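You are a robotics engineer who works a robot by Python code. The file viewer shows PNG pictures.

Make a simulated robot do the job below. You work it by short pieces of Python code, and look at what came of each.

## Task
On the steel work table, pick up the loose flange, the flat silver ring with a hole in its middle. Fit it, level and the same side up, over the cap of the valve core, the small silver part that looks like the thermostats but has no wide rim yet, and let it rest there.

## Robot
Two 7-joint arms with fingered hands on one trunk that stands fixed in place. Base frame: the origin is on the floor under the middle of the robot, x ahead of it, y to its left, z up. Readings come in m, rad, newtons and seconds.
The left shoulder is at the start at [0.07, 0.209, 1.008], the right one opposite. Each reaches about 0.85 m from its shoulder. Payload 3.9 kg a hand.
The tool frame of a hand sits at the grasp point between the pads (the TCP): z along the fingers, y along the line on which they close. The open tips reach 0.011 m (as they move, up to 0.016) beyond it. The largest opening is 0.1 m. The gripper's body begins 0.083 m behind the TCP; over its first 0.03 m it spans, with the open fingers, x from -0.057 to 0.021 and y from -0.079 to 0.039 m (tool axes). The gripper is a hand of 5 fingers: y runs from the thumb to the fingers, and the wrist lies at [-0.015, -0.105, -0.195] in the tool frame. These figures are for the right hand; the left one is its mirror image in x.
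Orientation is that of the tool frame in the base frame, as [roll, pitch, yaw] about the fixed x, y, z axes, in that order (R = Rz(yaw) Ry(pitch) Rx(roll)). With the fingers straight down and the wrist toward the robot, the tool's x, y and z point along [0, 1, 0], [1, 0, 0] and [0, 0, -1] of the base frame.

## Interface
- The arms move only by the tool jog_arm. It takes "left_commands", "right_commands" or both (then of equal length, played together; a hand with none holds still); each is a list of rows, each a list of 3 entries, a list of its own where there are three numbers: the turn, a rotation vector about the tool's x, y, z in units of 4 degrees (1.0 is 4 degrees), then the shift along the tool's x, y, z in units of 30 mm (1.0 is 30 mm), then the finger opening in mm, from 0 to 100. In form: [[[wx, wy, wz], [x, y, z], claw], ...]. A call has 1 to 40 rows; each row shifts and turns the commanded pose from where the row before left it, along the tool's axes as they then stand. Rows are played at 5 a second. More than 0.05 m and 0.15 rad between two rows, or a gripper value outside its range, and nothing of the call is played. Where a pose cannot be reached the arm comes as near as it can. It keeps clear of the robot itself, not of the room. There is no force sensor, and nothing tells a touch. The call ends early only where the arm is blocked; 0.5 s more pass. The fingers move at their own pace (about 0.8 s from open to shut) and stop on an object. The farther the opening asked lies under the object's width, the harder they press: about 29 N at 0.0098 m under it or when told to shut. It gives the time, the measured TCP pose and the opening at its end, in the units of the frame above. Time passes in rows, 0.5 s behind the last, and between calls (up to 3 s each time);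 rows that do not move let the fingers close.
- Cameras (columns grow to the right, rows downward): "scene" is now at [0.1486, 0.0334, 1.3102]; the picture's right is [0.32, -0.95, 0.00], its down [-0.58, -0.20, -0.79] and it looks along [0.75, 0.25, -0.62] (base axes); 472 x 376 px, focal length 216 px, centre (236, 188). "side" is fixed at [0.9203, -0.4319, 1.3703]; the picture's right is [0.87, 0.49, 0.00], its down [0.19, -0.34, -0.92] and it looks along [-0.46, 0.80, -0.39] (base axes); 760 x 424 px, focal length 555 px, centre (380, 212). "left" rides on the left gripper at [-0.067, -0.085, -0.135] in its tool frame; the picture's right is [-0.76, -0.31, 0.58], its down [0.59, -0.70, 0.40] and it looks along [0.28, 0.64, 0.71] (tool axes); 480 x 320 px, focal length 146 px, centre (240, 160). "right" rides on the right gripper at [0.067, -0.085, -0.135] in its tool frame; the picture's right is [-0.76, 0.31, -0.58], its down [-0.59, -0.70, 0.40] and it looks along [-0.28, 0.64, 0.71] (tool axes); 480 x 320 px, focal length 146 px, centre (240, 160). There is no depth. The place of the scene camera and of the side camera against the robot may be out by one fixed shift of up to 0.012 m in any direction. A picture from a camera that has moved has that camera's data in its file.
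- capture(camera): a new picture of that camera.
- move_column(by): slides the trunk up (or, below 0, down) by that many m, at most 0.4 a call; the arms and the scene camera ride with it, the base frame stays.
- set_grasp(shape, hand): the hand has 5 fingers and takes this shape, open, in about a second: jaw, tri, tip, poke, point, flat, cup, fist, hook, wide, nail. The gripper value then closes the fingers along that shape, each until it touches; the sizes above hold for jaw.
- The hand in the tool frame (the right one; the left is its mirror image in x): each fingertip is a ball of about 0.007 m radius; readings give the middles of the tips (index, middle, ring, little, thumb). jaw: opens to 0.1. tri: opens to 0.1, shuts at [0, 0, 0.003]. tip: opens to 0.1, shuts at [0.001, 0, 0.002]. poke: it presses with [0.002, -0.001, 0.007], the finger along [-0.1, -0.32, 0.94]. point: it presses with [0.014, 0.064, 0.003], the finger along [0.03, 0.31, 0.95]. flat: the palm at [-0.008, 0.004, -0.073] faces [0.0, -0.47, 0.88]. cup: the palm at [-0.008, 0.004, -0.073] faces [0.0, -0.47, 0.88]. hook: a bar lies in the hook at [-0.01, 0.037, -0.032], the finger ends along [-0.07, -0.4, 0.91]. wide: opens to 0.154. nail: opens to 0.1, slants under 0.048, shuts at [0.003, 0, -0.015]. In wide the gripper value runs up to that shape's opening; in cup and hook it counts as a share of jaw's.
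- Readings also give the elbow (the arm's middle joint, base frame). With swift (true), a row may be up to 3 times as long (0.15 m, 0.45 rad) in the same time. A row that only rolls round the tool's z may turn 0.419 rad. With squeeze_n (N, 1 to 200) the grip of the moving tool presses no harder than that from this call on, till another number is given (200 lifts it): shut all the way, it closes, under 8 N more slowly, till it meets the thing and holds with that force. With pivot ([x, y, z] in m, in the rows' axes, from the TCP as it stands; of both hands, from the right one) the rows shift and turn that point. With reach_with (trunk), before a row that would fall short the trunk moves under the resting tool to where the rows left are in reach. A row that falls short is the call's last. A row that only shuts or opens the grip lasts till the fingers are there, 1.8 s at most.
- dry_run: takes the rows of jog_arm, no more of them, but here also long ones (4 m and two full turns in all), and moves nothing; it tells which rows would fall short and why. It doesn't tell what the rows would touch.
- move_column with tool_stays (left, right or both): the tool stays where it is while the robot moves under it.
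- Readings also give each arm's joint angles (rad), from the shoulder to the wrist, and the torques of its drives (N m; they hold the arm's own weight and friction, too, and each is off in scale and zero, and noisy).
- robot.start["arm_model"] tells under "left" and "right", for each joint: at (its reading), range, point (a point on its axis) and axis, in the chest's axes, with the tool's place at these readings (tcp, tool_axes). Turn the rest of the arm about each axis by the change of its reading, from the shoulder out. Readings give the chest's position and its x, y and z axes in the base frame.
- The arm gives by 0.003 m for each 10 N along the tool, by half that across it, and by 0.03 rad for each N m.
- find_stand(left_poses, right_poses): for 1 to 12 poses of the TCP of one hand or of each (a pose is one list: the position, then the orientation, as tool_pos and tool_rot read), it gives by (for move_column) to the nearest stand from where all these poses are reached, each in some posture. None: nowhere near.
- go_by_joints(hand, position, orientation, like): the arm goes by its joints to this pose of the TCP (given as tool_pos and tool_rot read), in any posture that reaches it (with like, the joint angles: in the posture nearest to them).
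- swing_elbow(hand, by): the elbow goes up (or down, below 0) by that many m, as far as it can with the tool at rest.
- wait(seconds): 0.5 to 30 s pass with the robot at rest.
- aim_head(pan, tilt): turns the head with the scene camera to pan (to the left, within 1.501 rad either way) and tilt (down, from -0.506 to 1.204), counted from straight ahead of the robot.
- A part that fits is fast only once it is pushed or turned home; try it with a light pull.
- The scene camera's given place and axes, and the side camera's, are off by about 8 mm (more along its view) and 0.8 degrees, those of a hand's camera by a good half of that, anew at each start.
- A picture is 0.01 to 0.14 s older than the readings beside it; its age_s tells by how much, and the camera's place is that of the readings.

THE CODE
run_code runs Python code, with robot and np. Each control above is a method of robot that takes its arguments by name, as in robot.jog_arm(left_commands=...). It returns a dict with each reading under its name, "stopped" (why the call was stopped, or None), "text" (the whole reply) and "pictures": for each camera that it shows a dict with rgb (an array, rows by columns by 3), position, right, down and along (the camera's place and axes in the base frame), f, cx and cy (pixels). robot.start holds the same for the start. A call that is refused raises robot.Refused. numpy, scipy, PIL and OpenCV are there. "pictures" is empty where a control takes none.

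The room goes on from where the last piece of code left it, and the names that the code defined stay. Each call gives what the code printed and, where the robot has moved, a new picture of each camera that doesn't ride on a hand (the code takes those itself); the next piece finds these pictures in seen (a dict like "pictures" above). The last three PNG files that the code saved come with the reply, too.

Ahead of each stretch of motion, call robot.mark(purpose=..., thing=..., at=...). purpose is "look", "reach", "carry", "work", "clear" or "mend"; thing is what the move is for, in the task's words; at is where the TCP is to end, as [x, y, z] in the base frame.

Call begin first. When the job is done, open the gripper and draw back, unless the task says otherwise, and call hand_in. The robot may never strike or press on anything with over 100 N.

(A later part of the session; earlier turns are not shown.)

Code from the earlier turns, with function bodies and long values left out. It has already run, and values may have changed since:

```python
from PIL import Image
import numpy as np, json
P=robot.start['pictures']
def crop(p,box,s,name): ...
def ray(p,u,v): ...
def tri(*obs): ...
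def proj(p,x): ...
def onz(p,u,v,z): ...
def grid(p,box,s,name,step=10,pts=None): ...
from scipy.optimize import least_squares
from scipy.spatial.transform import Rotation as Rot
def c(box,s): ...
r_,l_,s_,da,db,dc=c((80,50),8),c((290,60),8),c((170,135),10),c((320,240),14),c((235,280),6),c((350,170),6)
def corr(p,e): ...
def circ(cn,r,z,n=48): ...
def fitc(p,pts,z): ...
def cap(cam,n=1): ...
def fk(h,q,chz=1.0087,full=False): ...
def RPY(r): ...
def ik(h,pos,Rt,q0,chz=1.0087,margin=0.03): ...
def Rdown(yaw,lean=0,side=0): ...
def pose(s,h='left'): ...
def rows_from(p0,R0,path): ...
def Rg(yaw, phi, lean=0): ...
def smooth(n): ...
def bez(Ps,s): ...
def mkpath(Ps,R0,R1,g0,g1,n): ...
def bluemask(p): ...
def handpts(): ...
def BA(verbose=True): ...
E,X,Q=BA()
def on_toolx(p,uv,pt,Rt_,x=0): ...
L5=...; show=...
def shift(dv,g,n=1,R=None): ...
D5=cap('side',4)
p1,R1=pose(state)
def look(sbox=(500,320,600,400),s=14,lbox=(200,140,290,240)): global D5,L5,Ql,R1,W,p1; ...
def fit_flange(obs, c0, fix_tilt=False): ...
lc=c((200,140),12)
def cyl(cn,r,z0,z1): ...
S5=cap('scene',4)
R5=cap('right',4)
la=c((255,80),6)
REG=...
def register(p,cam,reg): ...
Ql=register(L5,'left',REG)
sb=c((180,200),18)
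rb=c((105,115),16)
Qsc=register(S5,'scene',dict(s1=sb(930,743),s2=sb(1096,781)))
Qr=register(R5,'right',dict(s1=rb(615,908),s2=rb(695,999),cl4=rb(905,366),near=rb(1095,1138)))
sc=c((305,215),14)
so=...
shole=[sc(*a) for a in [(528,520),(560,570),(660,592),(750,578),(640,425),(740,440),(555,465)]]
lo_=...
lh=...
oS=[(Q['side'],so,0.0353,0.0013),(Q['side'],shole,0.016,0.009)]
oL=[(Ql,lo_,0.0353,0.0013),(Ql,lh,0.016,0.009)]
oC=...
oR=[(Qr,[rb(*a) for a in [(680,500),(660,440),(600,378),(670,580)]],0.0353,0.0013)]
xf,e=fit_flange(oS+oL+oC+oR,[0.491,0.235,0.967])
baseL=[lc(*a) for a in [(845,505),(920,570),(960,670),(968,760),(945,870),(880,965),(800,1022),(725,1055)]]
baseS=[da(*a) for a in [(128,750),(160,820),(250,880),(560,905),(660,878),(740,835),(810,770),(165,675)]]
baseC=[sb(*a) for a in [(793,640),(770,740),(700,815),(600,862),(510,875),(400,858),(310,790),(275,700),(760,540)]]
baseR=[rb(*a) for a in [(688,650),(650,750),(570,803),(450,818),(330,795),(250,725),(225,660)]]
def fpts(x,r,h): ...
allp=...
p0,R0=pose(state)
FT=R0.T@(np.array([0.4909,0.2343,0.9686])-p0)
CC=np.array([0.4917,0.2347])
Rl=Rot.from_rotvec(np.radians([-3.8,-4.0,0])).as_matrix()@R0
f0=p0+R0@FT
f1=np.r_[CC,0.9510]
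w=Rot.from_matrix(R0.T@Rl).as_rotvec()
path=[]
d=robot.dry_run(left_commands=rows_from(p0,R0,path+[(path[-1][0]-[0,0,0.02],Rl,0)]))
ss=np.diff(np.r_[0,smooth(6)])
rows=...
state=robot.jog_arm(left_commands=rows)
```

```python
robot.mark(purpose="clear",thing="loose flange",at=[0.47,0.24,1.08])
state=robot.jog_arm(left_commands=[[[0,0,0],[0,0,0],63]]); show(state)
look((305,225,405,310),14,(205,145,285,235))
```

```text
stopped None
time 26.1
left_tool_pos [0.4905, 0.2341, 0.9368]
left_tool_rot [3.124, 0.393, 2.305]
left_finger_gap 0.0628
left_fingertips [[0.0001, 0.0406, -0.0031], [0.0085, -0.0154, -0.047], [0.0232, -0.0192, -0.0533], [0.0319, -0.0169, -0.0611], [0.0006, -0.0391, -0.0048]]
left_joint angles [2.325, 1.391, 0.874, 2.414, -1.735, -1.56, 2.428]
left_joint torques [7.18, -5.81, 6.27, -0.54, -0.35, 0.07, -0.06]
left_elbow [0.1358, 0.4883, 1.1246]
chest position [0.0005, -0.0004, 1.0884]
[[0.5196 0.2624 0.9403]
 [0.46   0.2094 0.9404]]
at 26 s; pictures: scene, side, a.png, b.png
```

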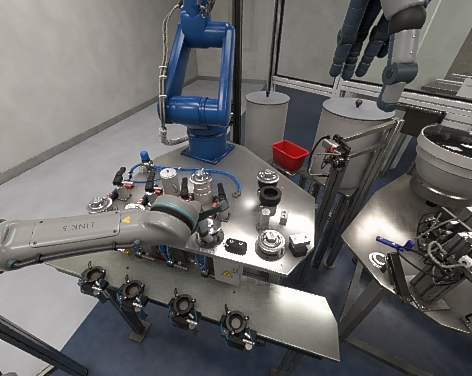

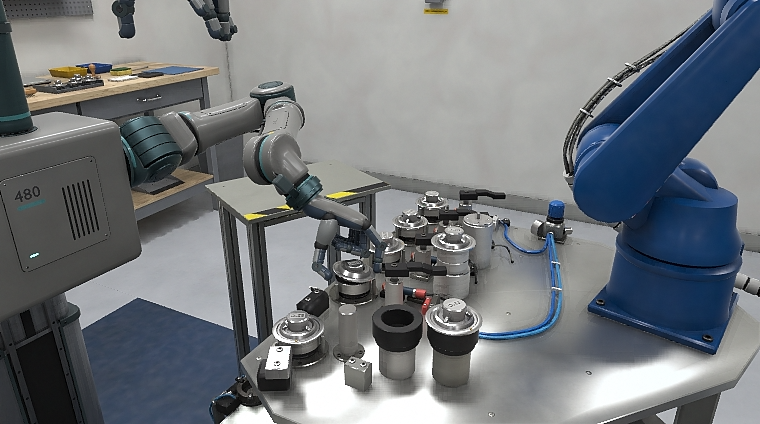

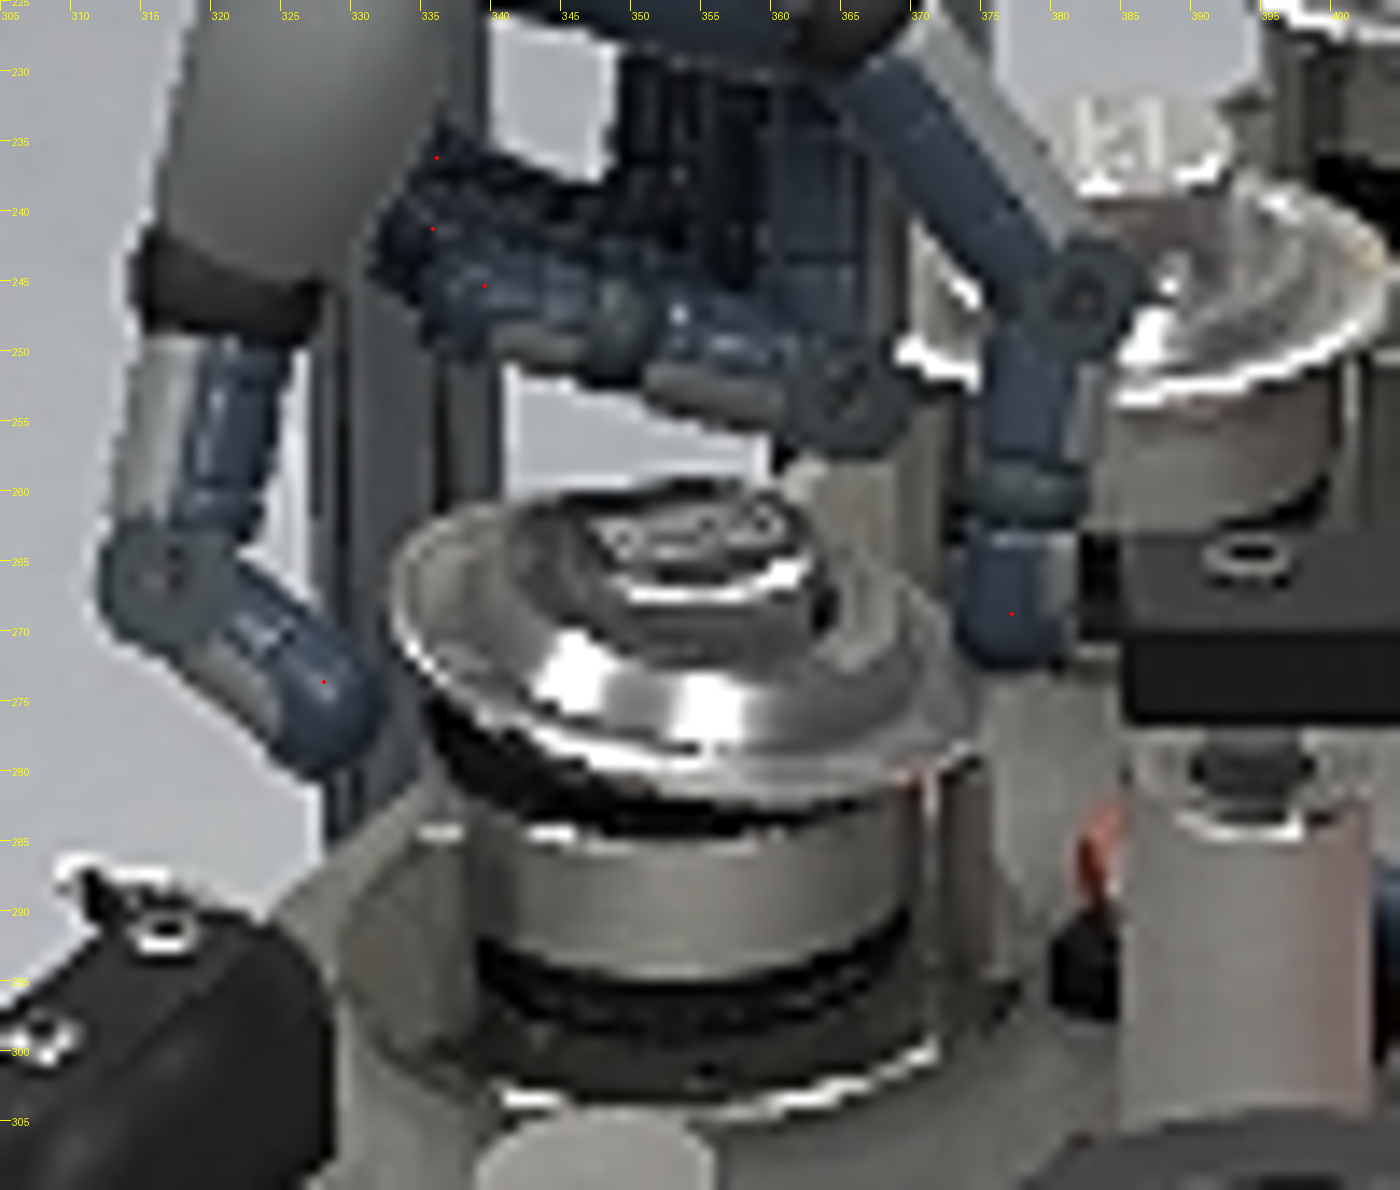

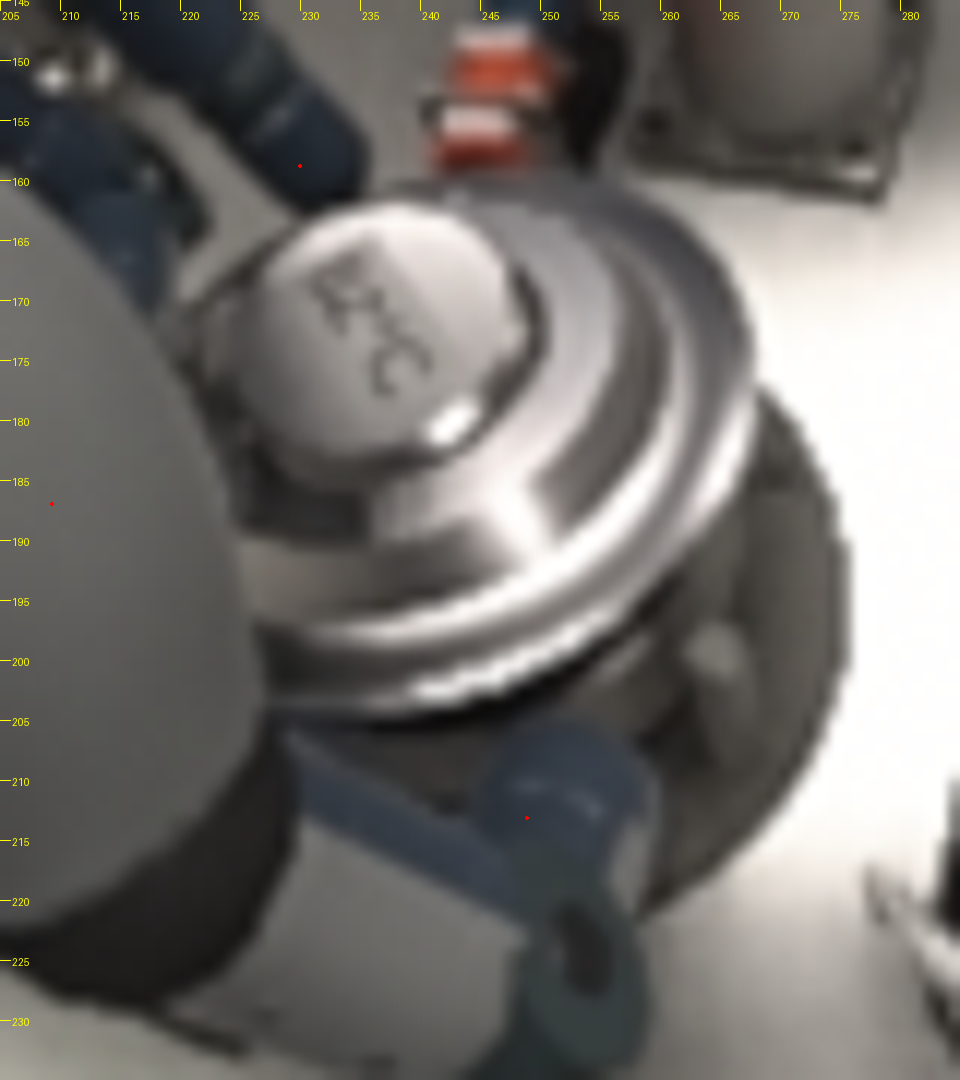

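```python
state=robot.wait(seconds=1.0); show(state)
look((305,225,405,310),14,(205,145,285,235))
```

```text
stopped None
time 27.1
left_tool_pos [0.4905, 0.2341, 0.9367]
left_tool_rot [3.124, 0.393, 2.305]
left_finger_gap 0.0627
left_fingertips [[0.0, 0.041, -0.0046], [0.0085, -0.0154, -0.047], [0.0232, -0.0192, -0.0533], [0.0319, -0.0169, -0.0611], [0.0006, -0.0391, -0.0048]]
left_joint angles [2.323, 1.391, 0.874, 2.414, -1.735, -1.56, 2.428]
left_joint torques [7.88, -5.08, 5.95, -0.1, -0.18, 0.12, -0.04]
left_elbow [0.1358, 0.4883, 1.1246]
chest position [0.0005, -0.0003, 1.0884]
[[0.5195 0.263  0.9416]
 [0.46   0.2094 0.9403]]
at 27 s; pictures: scene, side, a.png, b.png
```

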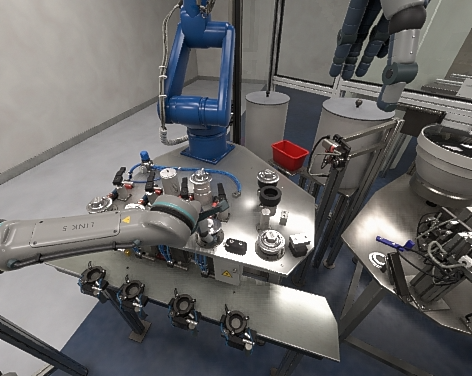

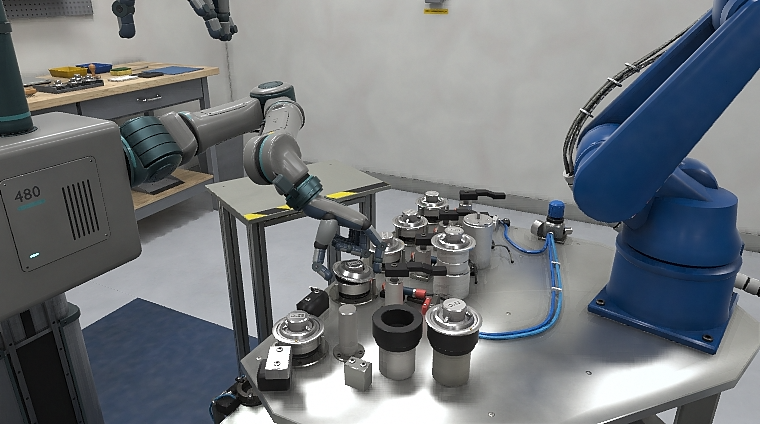

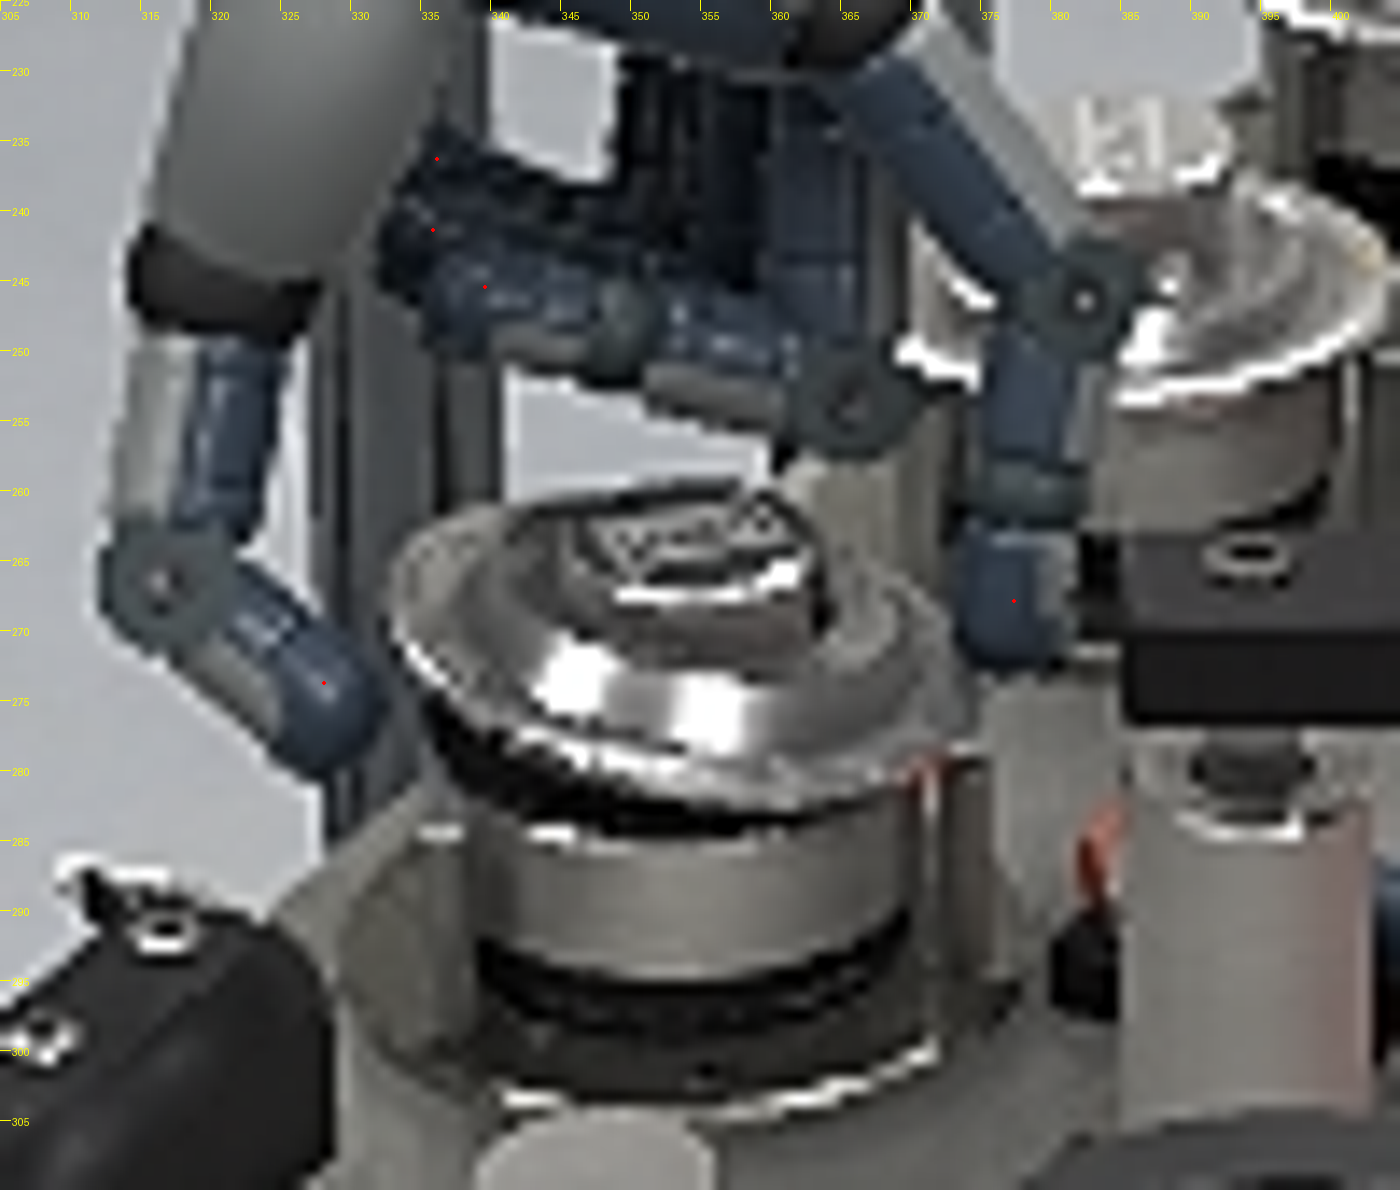

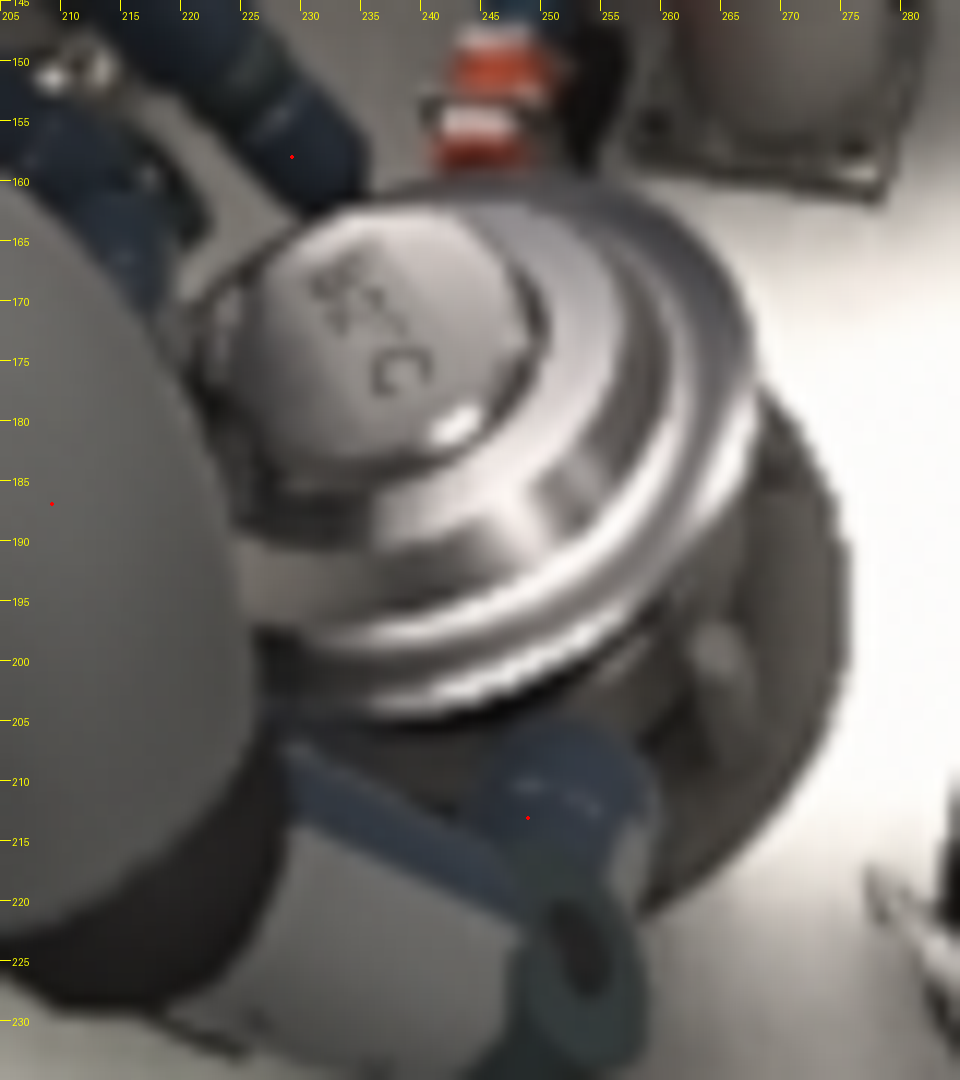

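```python
robot.mark(purpose="clear",thing="loose flange",at=[0.4905,0.2341,0.9397])
state=robot.jog_arm(left_commands=shift([0,0,0.003],78)+[[[0,0,0],[0,0,0],78]]); show(state)
look((305,225,405,310),14,(205,145,285,235))
```

```text
stopped None
time 28.0
left_tool_pos [0.4897, 0.2332, 0.9391]
left_tool_rot [3.127, 0.392, 2.301]
left_finger_gap 0.0711
left_fingertips [[-0.0011, 0.0438, 0.0024], [0.0079, -0.0122, -0.0334], [0.0238, -0.0183, -0.0426], [0.0322, -0.016, -0.0517], [-0.0013, -0.0463, 0.0034]]
left_joint angles [2.33, 1.393, 0.878, 2.414, -1.721, -1.564, 2.424]
left_joint torques [9.0, -4.84, 7.57, -1.07, -0.74, -0.14, 0.01]
left_elbow [0.1354, 0.488, 1.1251]
chest position [0.0004, -0.0004, 1.0884]
[[0.5235 0.2612 0.9379]
 [0.4571 0.2003 0.9358]]
at 28 s; pictures: scene, side, a.png, b.png
```

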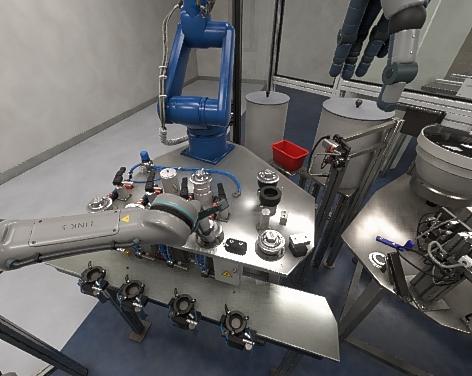

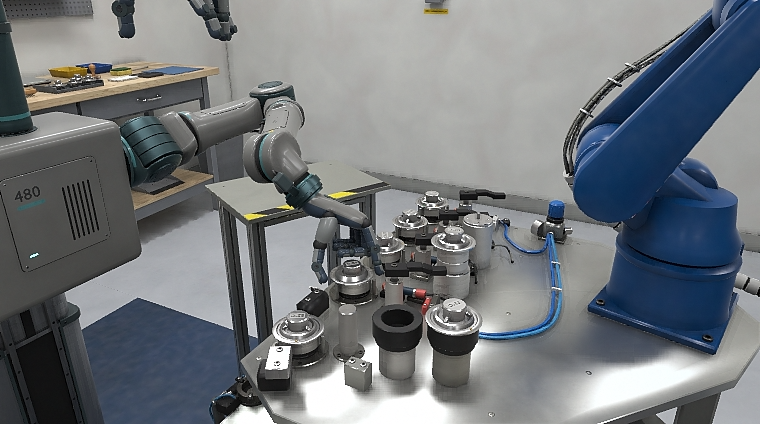

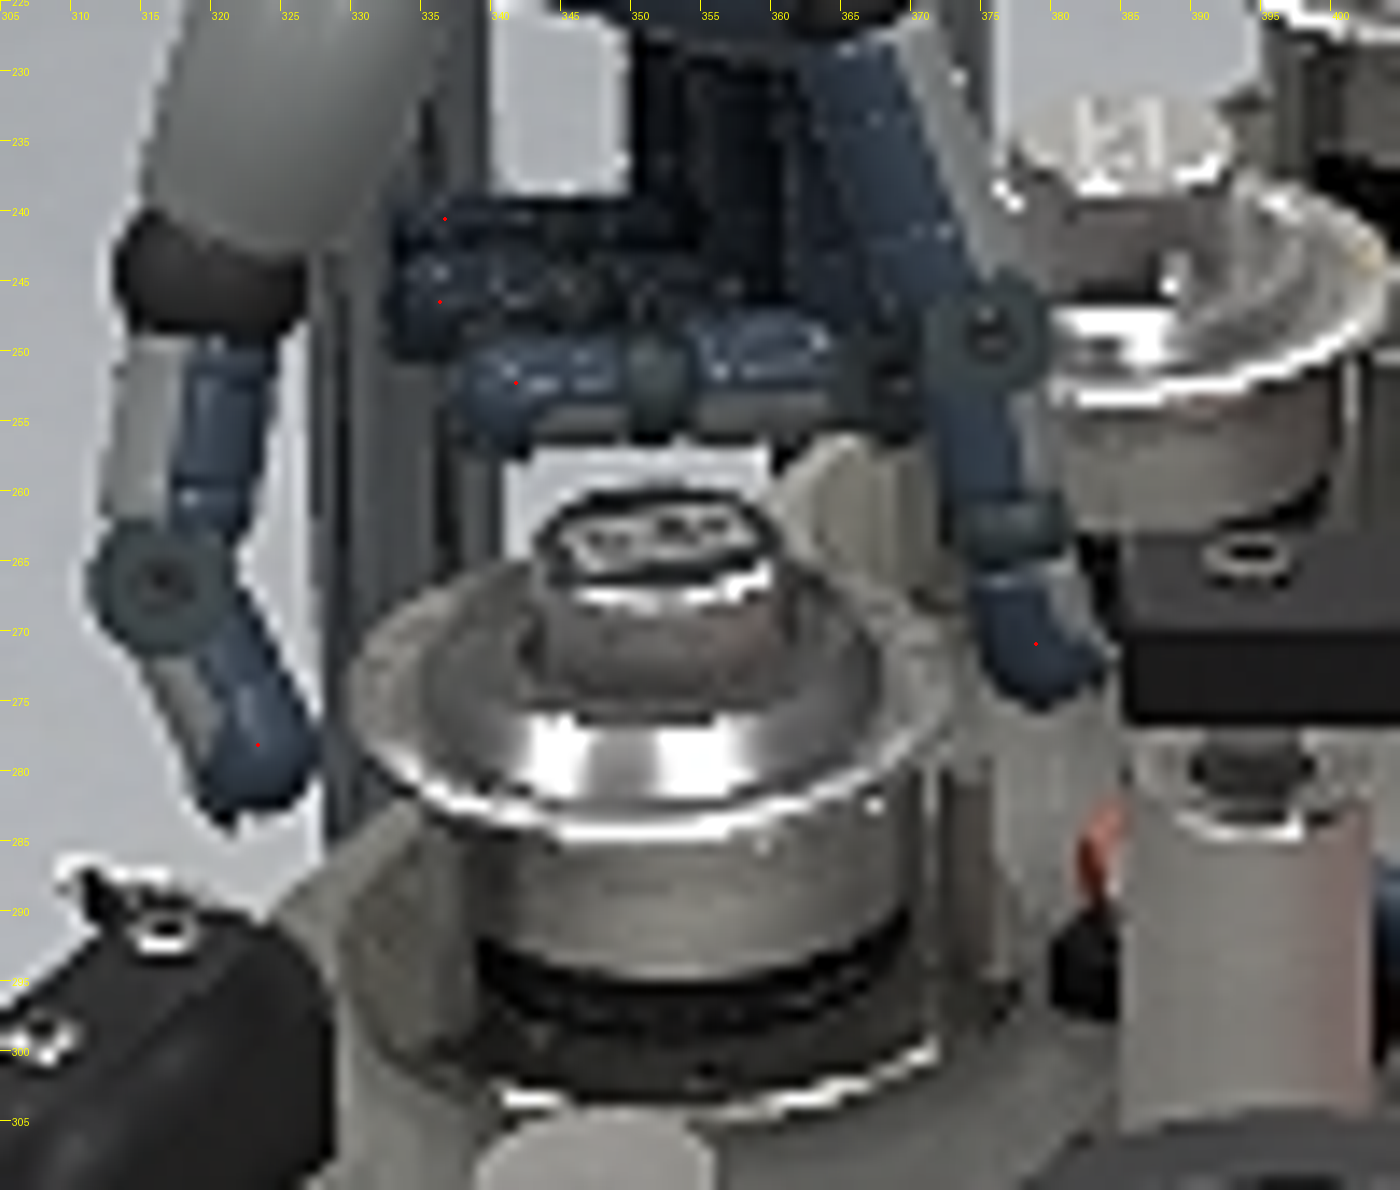

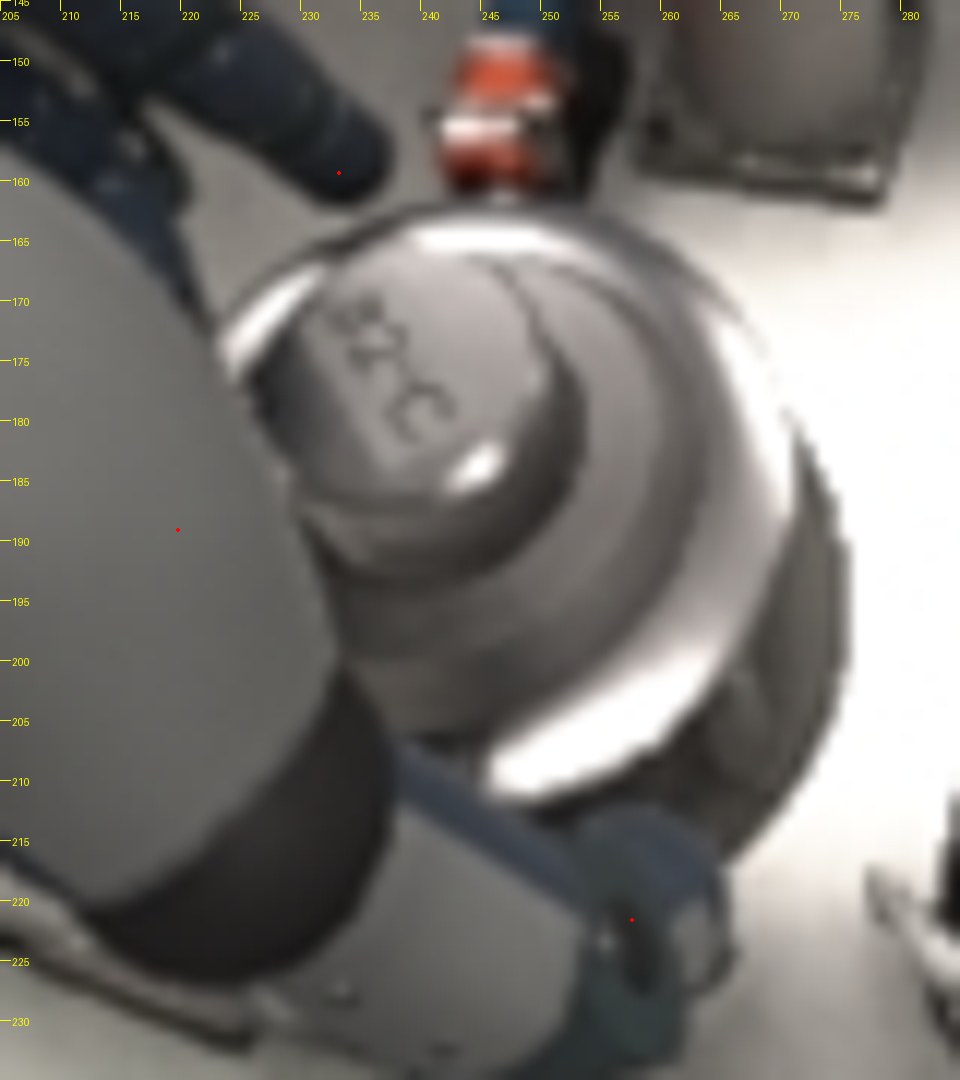

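```python
p0,R0=pose(state)
tgt=p0+[0.015,0.04,0.16]
path=mkpath([p0,p0+[0,0,0.07],p0+[0,0,0.12],tgt],R0,R0,78,78,12)
rows=rows_from(p0,R0,path)
d=robot.dry_run(left_commands=rows); print(d['text'])
if 'every row is in reach' in d['text']:
    robot.mark(purpose="clear",thing="loose flange",at=tgt.round(4).tolist())
    state=robot.jog_arm(left_commands=rows); show(state)
    D6=cap('side',5); L6=cap('left',4); S6=cap('scene',4); R6=cap('right',4)
    grid(D6,(315,225,410,310),14,'a.png',5); grid(L6,(220,160,360,300),9,'b.png',10); grid(S6,(180,200,260,265),16,'c.png',5)
```

```text
every row is in reach
left fingertips at the last pose, as now bent (base frame): [[0.539, 0.303, 1.097], [0.482, 0.28, 1.126], [0.465, 0.29, 1.129], [0.459, 0.3, 1.133], [0.471, 0.241, 1.095]]
stopped None
time 31.0
left_tool_pos [0.5054, 0.272, 1.0979]
left_tool_rot [3.127, 0.392, 2.301]
left_finger_gap 0.0741
left_fingertips [[-0.0011, 0.0455, 0.0016], [0.0079, -0.0122, -0.0334], [0.0242, -0.0171, -0.0406], [0.0333, -0.0147, -0.0491], [0.0007, -0.0467, 0.0028]]
left_joint angles [2.557, 1.34, 1.11, 2.152, -1.206, -1.806, 2.189]
left_joint torques [8.79, -7.04, 7.12, -2.79, -0.67, -0.09, 0.0]
left_elbow [0.1311, 0.4837, 1.1563]
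chest position [0.0005, -0.0004, 1.0882]
at 31 s; pictures: scene, side, a.png, b.png, c.png
```

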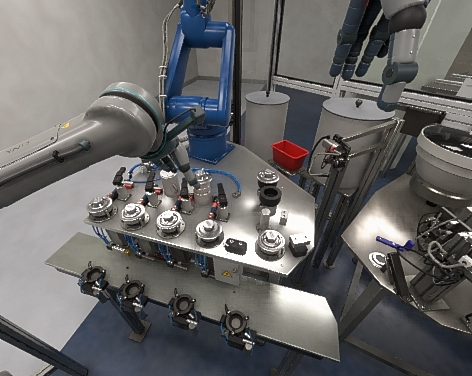

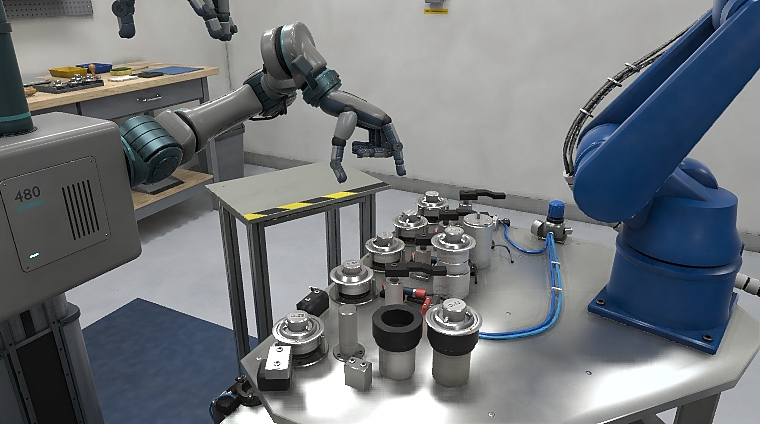

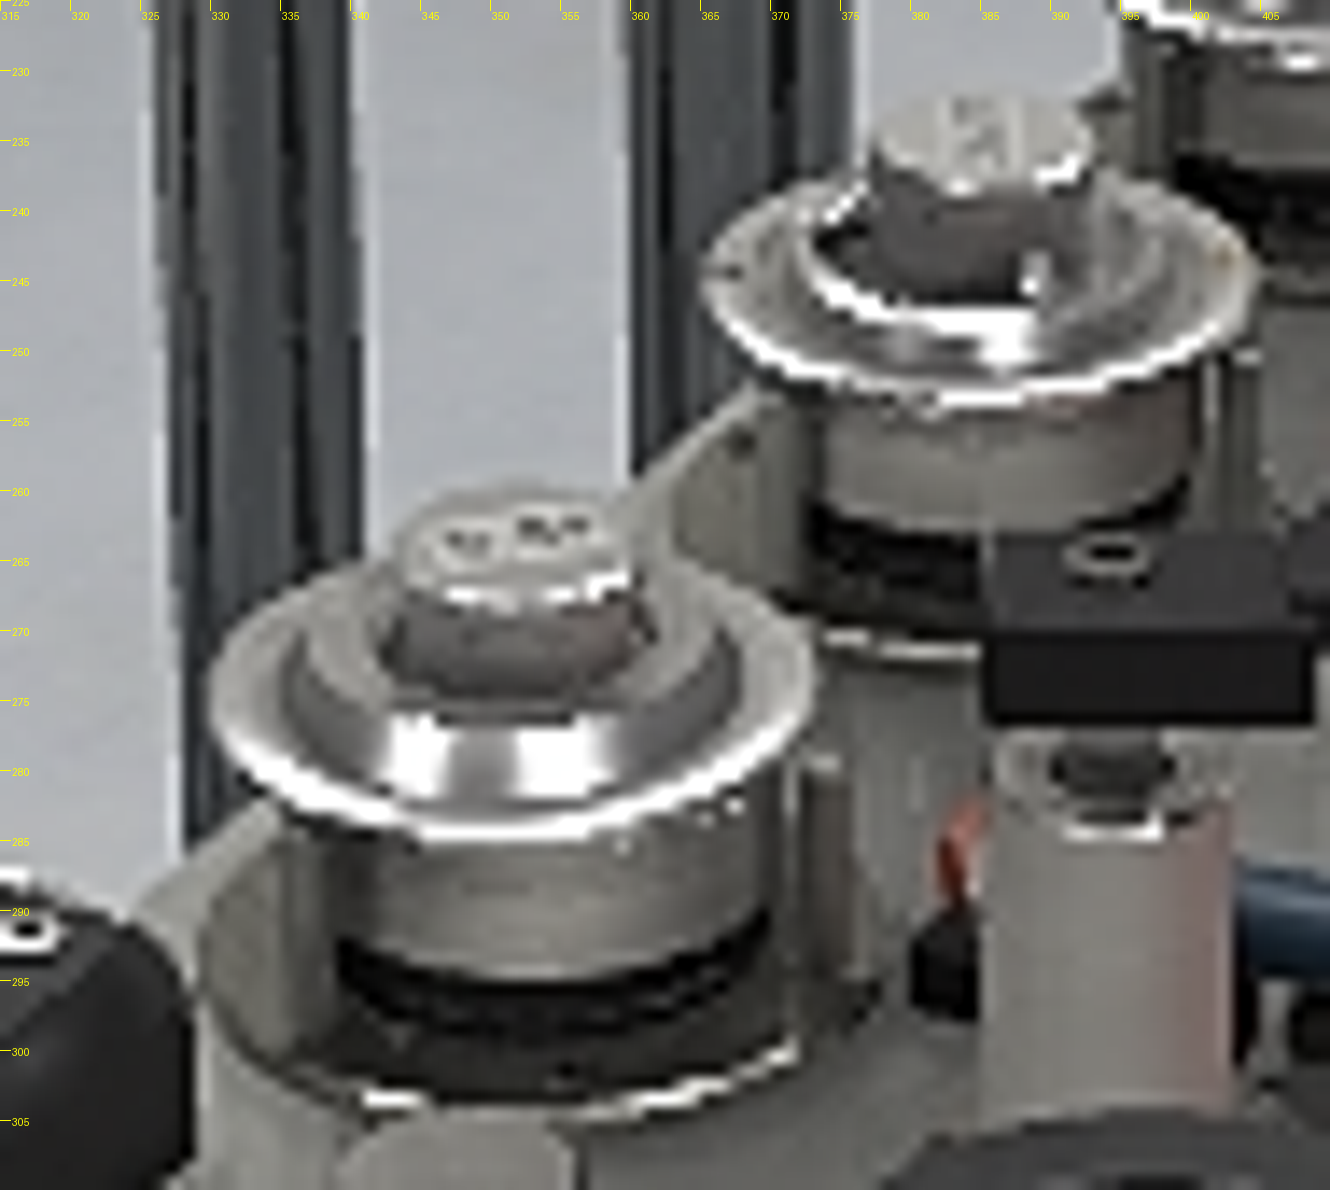

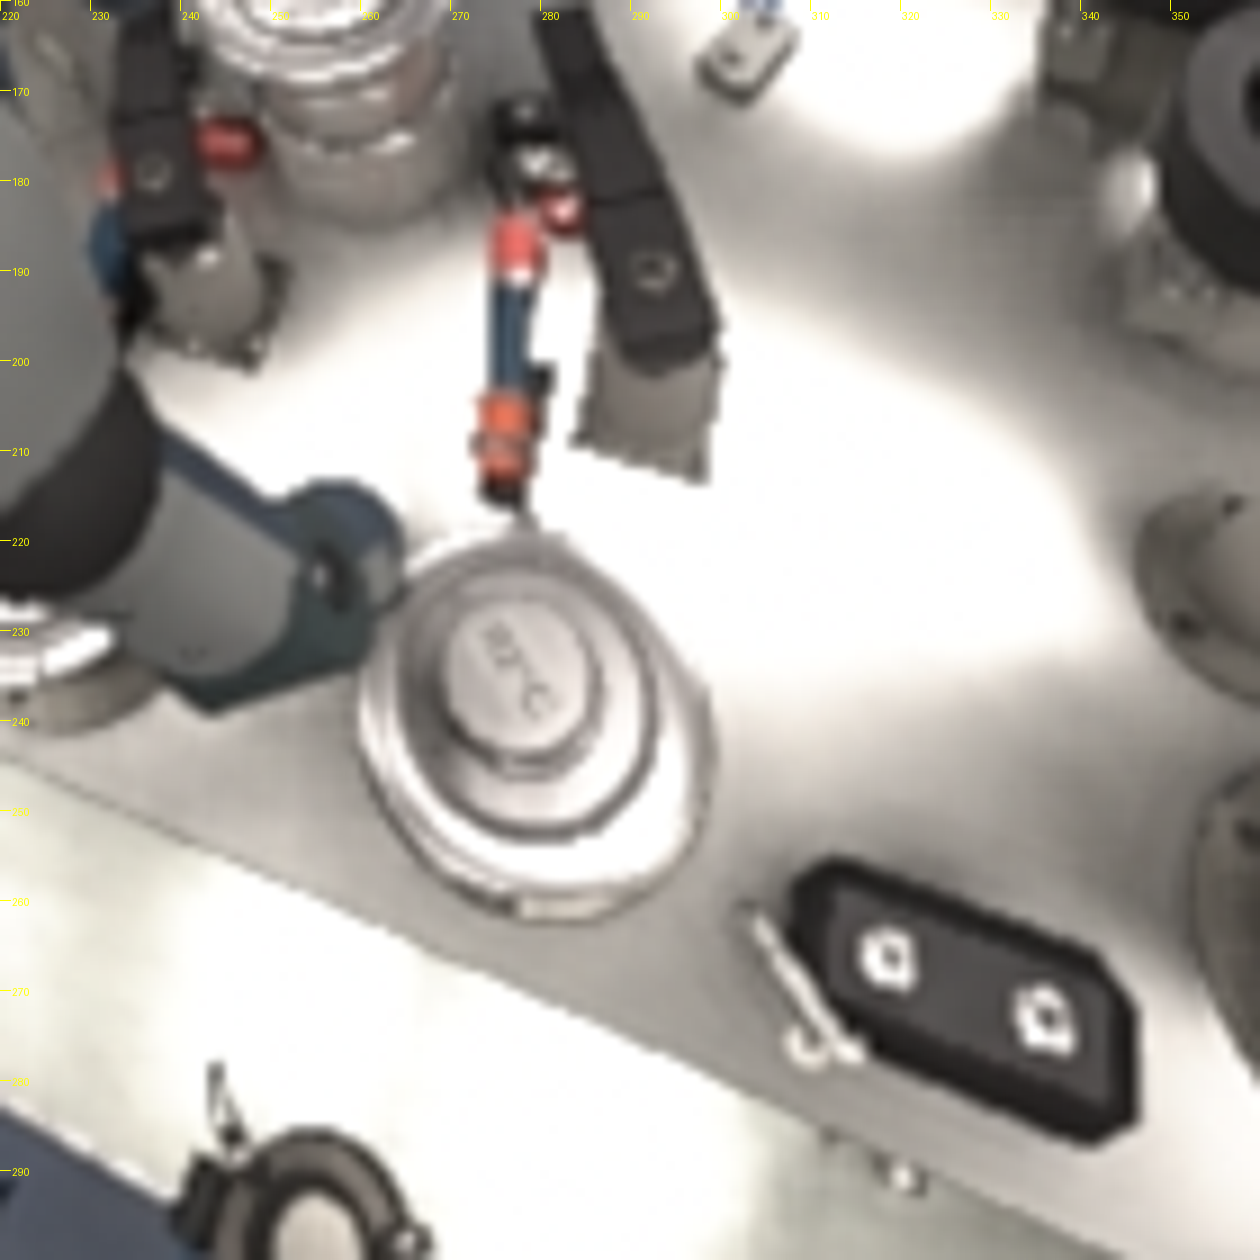

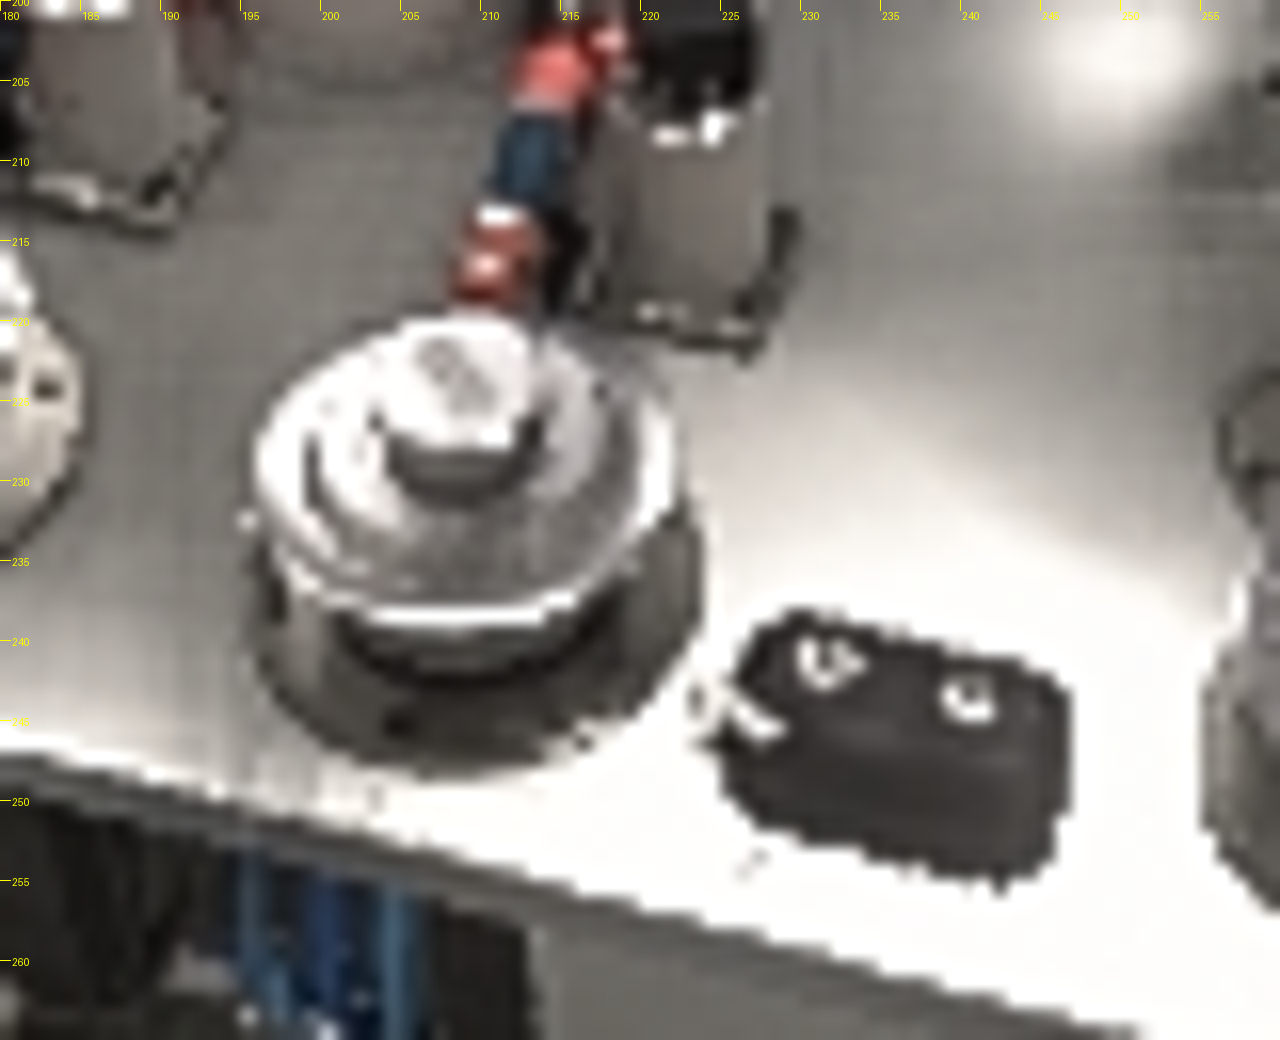

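```python
sc=c((315,225),14); sb=c((180,200),16); lc=c((220,160),9)
so=[sc(*a) for a in [(208,700),(240,765),(320,815),(420,840),(500,843),(600,832),(700,795),(780,740),(815,670),(770,600),(690,565),(330,572),(250,620)]]
co=[sb(*a) for a in [(254,470),(280,555),(350,610),(450,627),(560,610),(640,555),(675,470),(300,370),(380,325)]]
Qsc=register(S6,'scene',dict(s1=sb(827,660),s2=sb(968,699)))
Ql=register(L6,'left',dict(s1=lc(888,958),s2=lc(1045,1019),cl4=lc(653,270),cl3=lc(152,172)))
lo_=[lc(*a) for a in [(362,700),(385,780),(450,862),(540,897),(630,890),(690,830),(695,740),(650,630),(570,550),(480,525)]]
x,e=fit_flange([(Q['side'],so,0.0350,0.0013),(Qsc,co,0.0352,0.0013),(Ql,lo_,0.0352,0.0013)],[0.49,0.234,0.935]); print(x[:3].round(4),np.degrees(x[3:]).round(1),round(e,2))
print('cap',tri((Q['side'],*sc(517,540)),(Ql,*lc(518,672)),(Qsc,*sb(457,380))))
a=P['side']['rgb'].astype(float); b=D6['rgb'].astype(float)
Image.fromarray(np.vstack([P['side']['rgb'][170:,230:620],D6['rgb'][170:,230:620]])).resize((390*3,508*3),Image.BICUBIC).save('a.png')
```

```text
scene [ 0.0001 -0.0001 -0.      0.0004  0.0002 -0.0002] {'s1': [-0.2, 0.1], 's2': [0.2, -0.1]}
left [ 0.0003  0.0011 -0.0003 -0.0031  0.0007  0.0001] {'s1': [0.0, -0.0], 's2': [-0.0, 0.0], 'cl4': [0.1, 0.1], 'cl3': [-0.1, 0.1]}
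[0.4889 0.2323 0.9358] [0.9 0.4] 0.76
cap (array([0.49036263, 0.23257991, 0.95595515]), [0.00014007194548289352, 0.0003396280048795667, 0.00028758111603148165])
at 31 s; pictures: a.png
```

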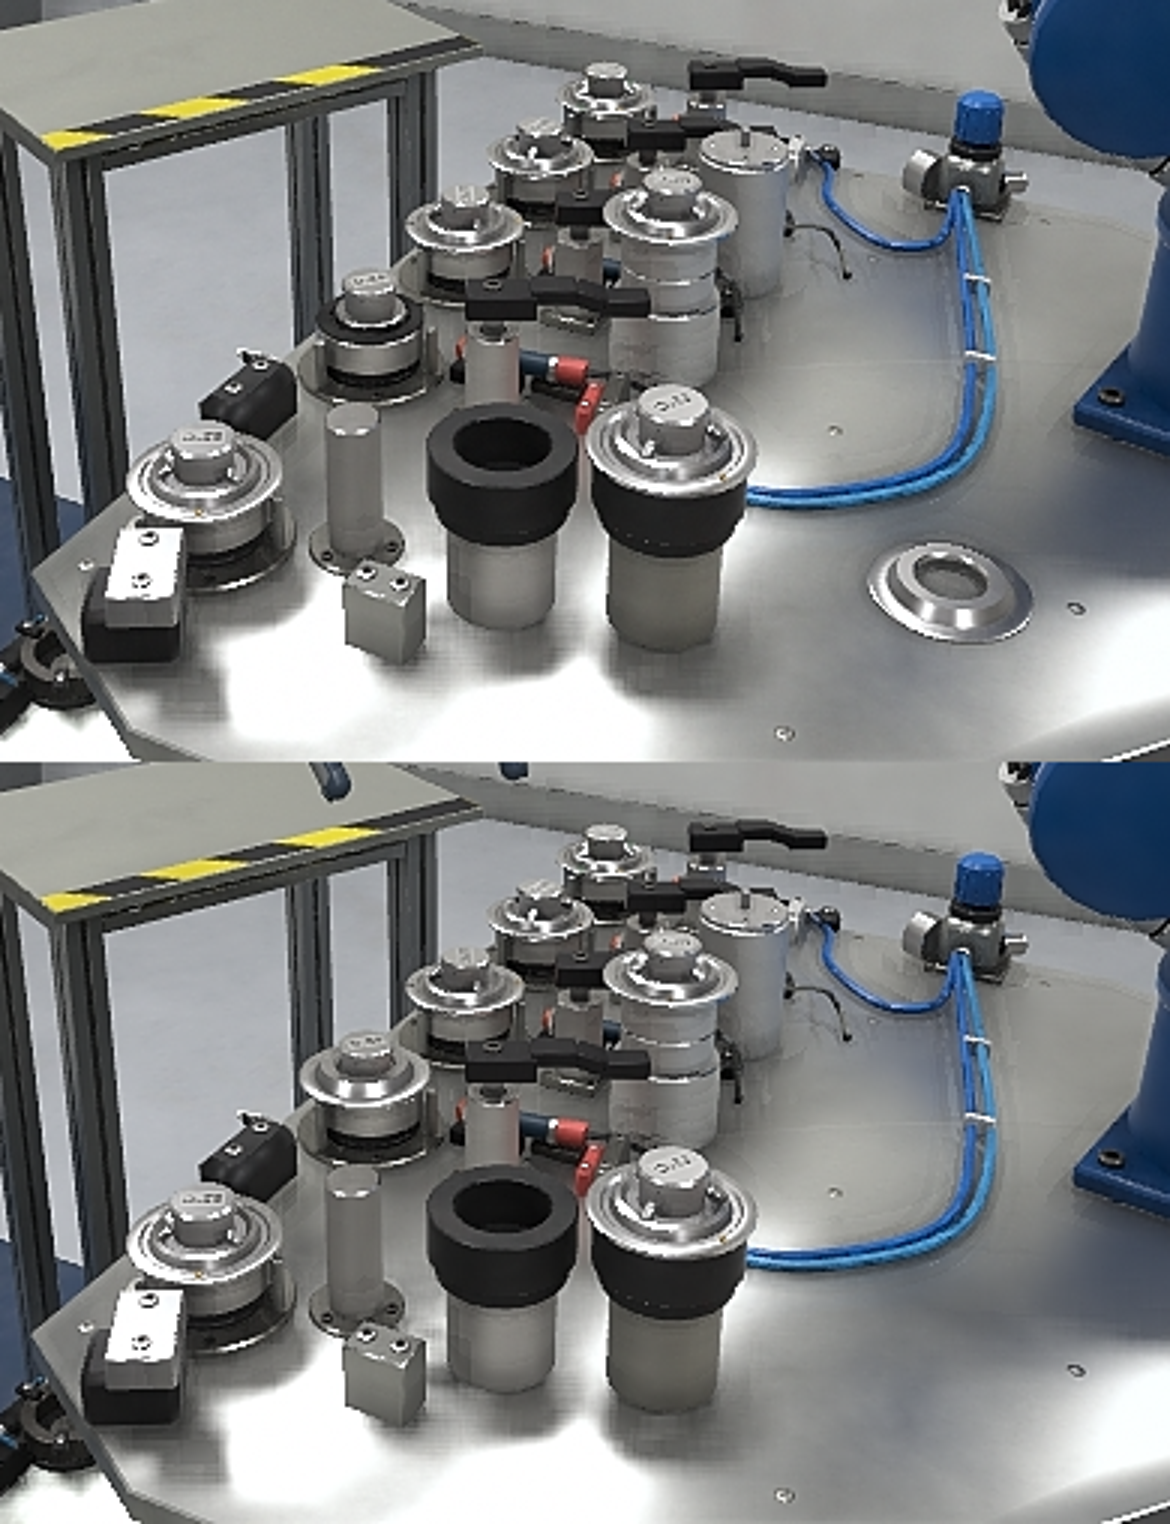

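Request:
hand_in()

```text
Handed in.
```

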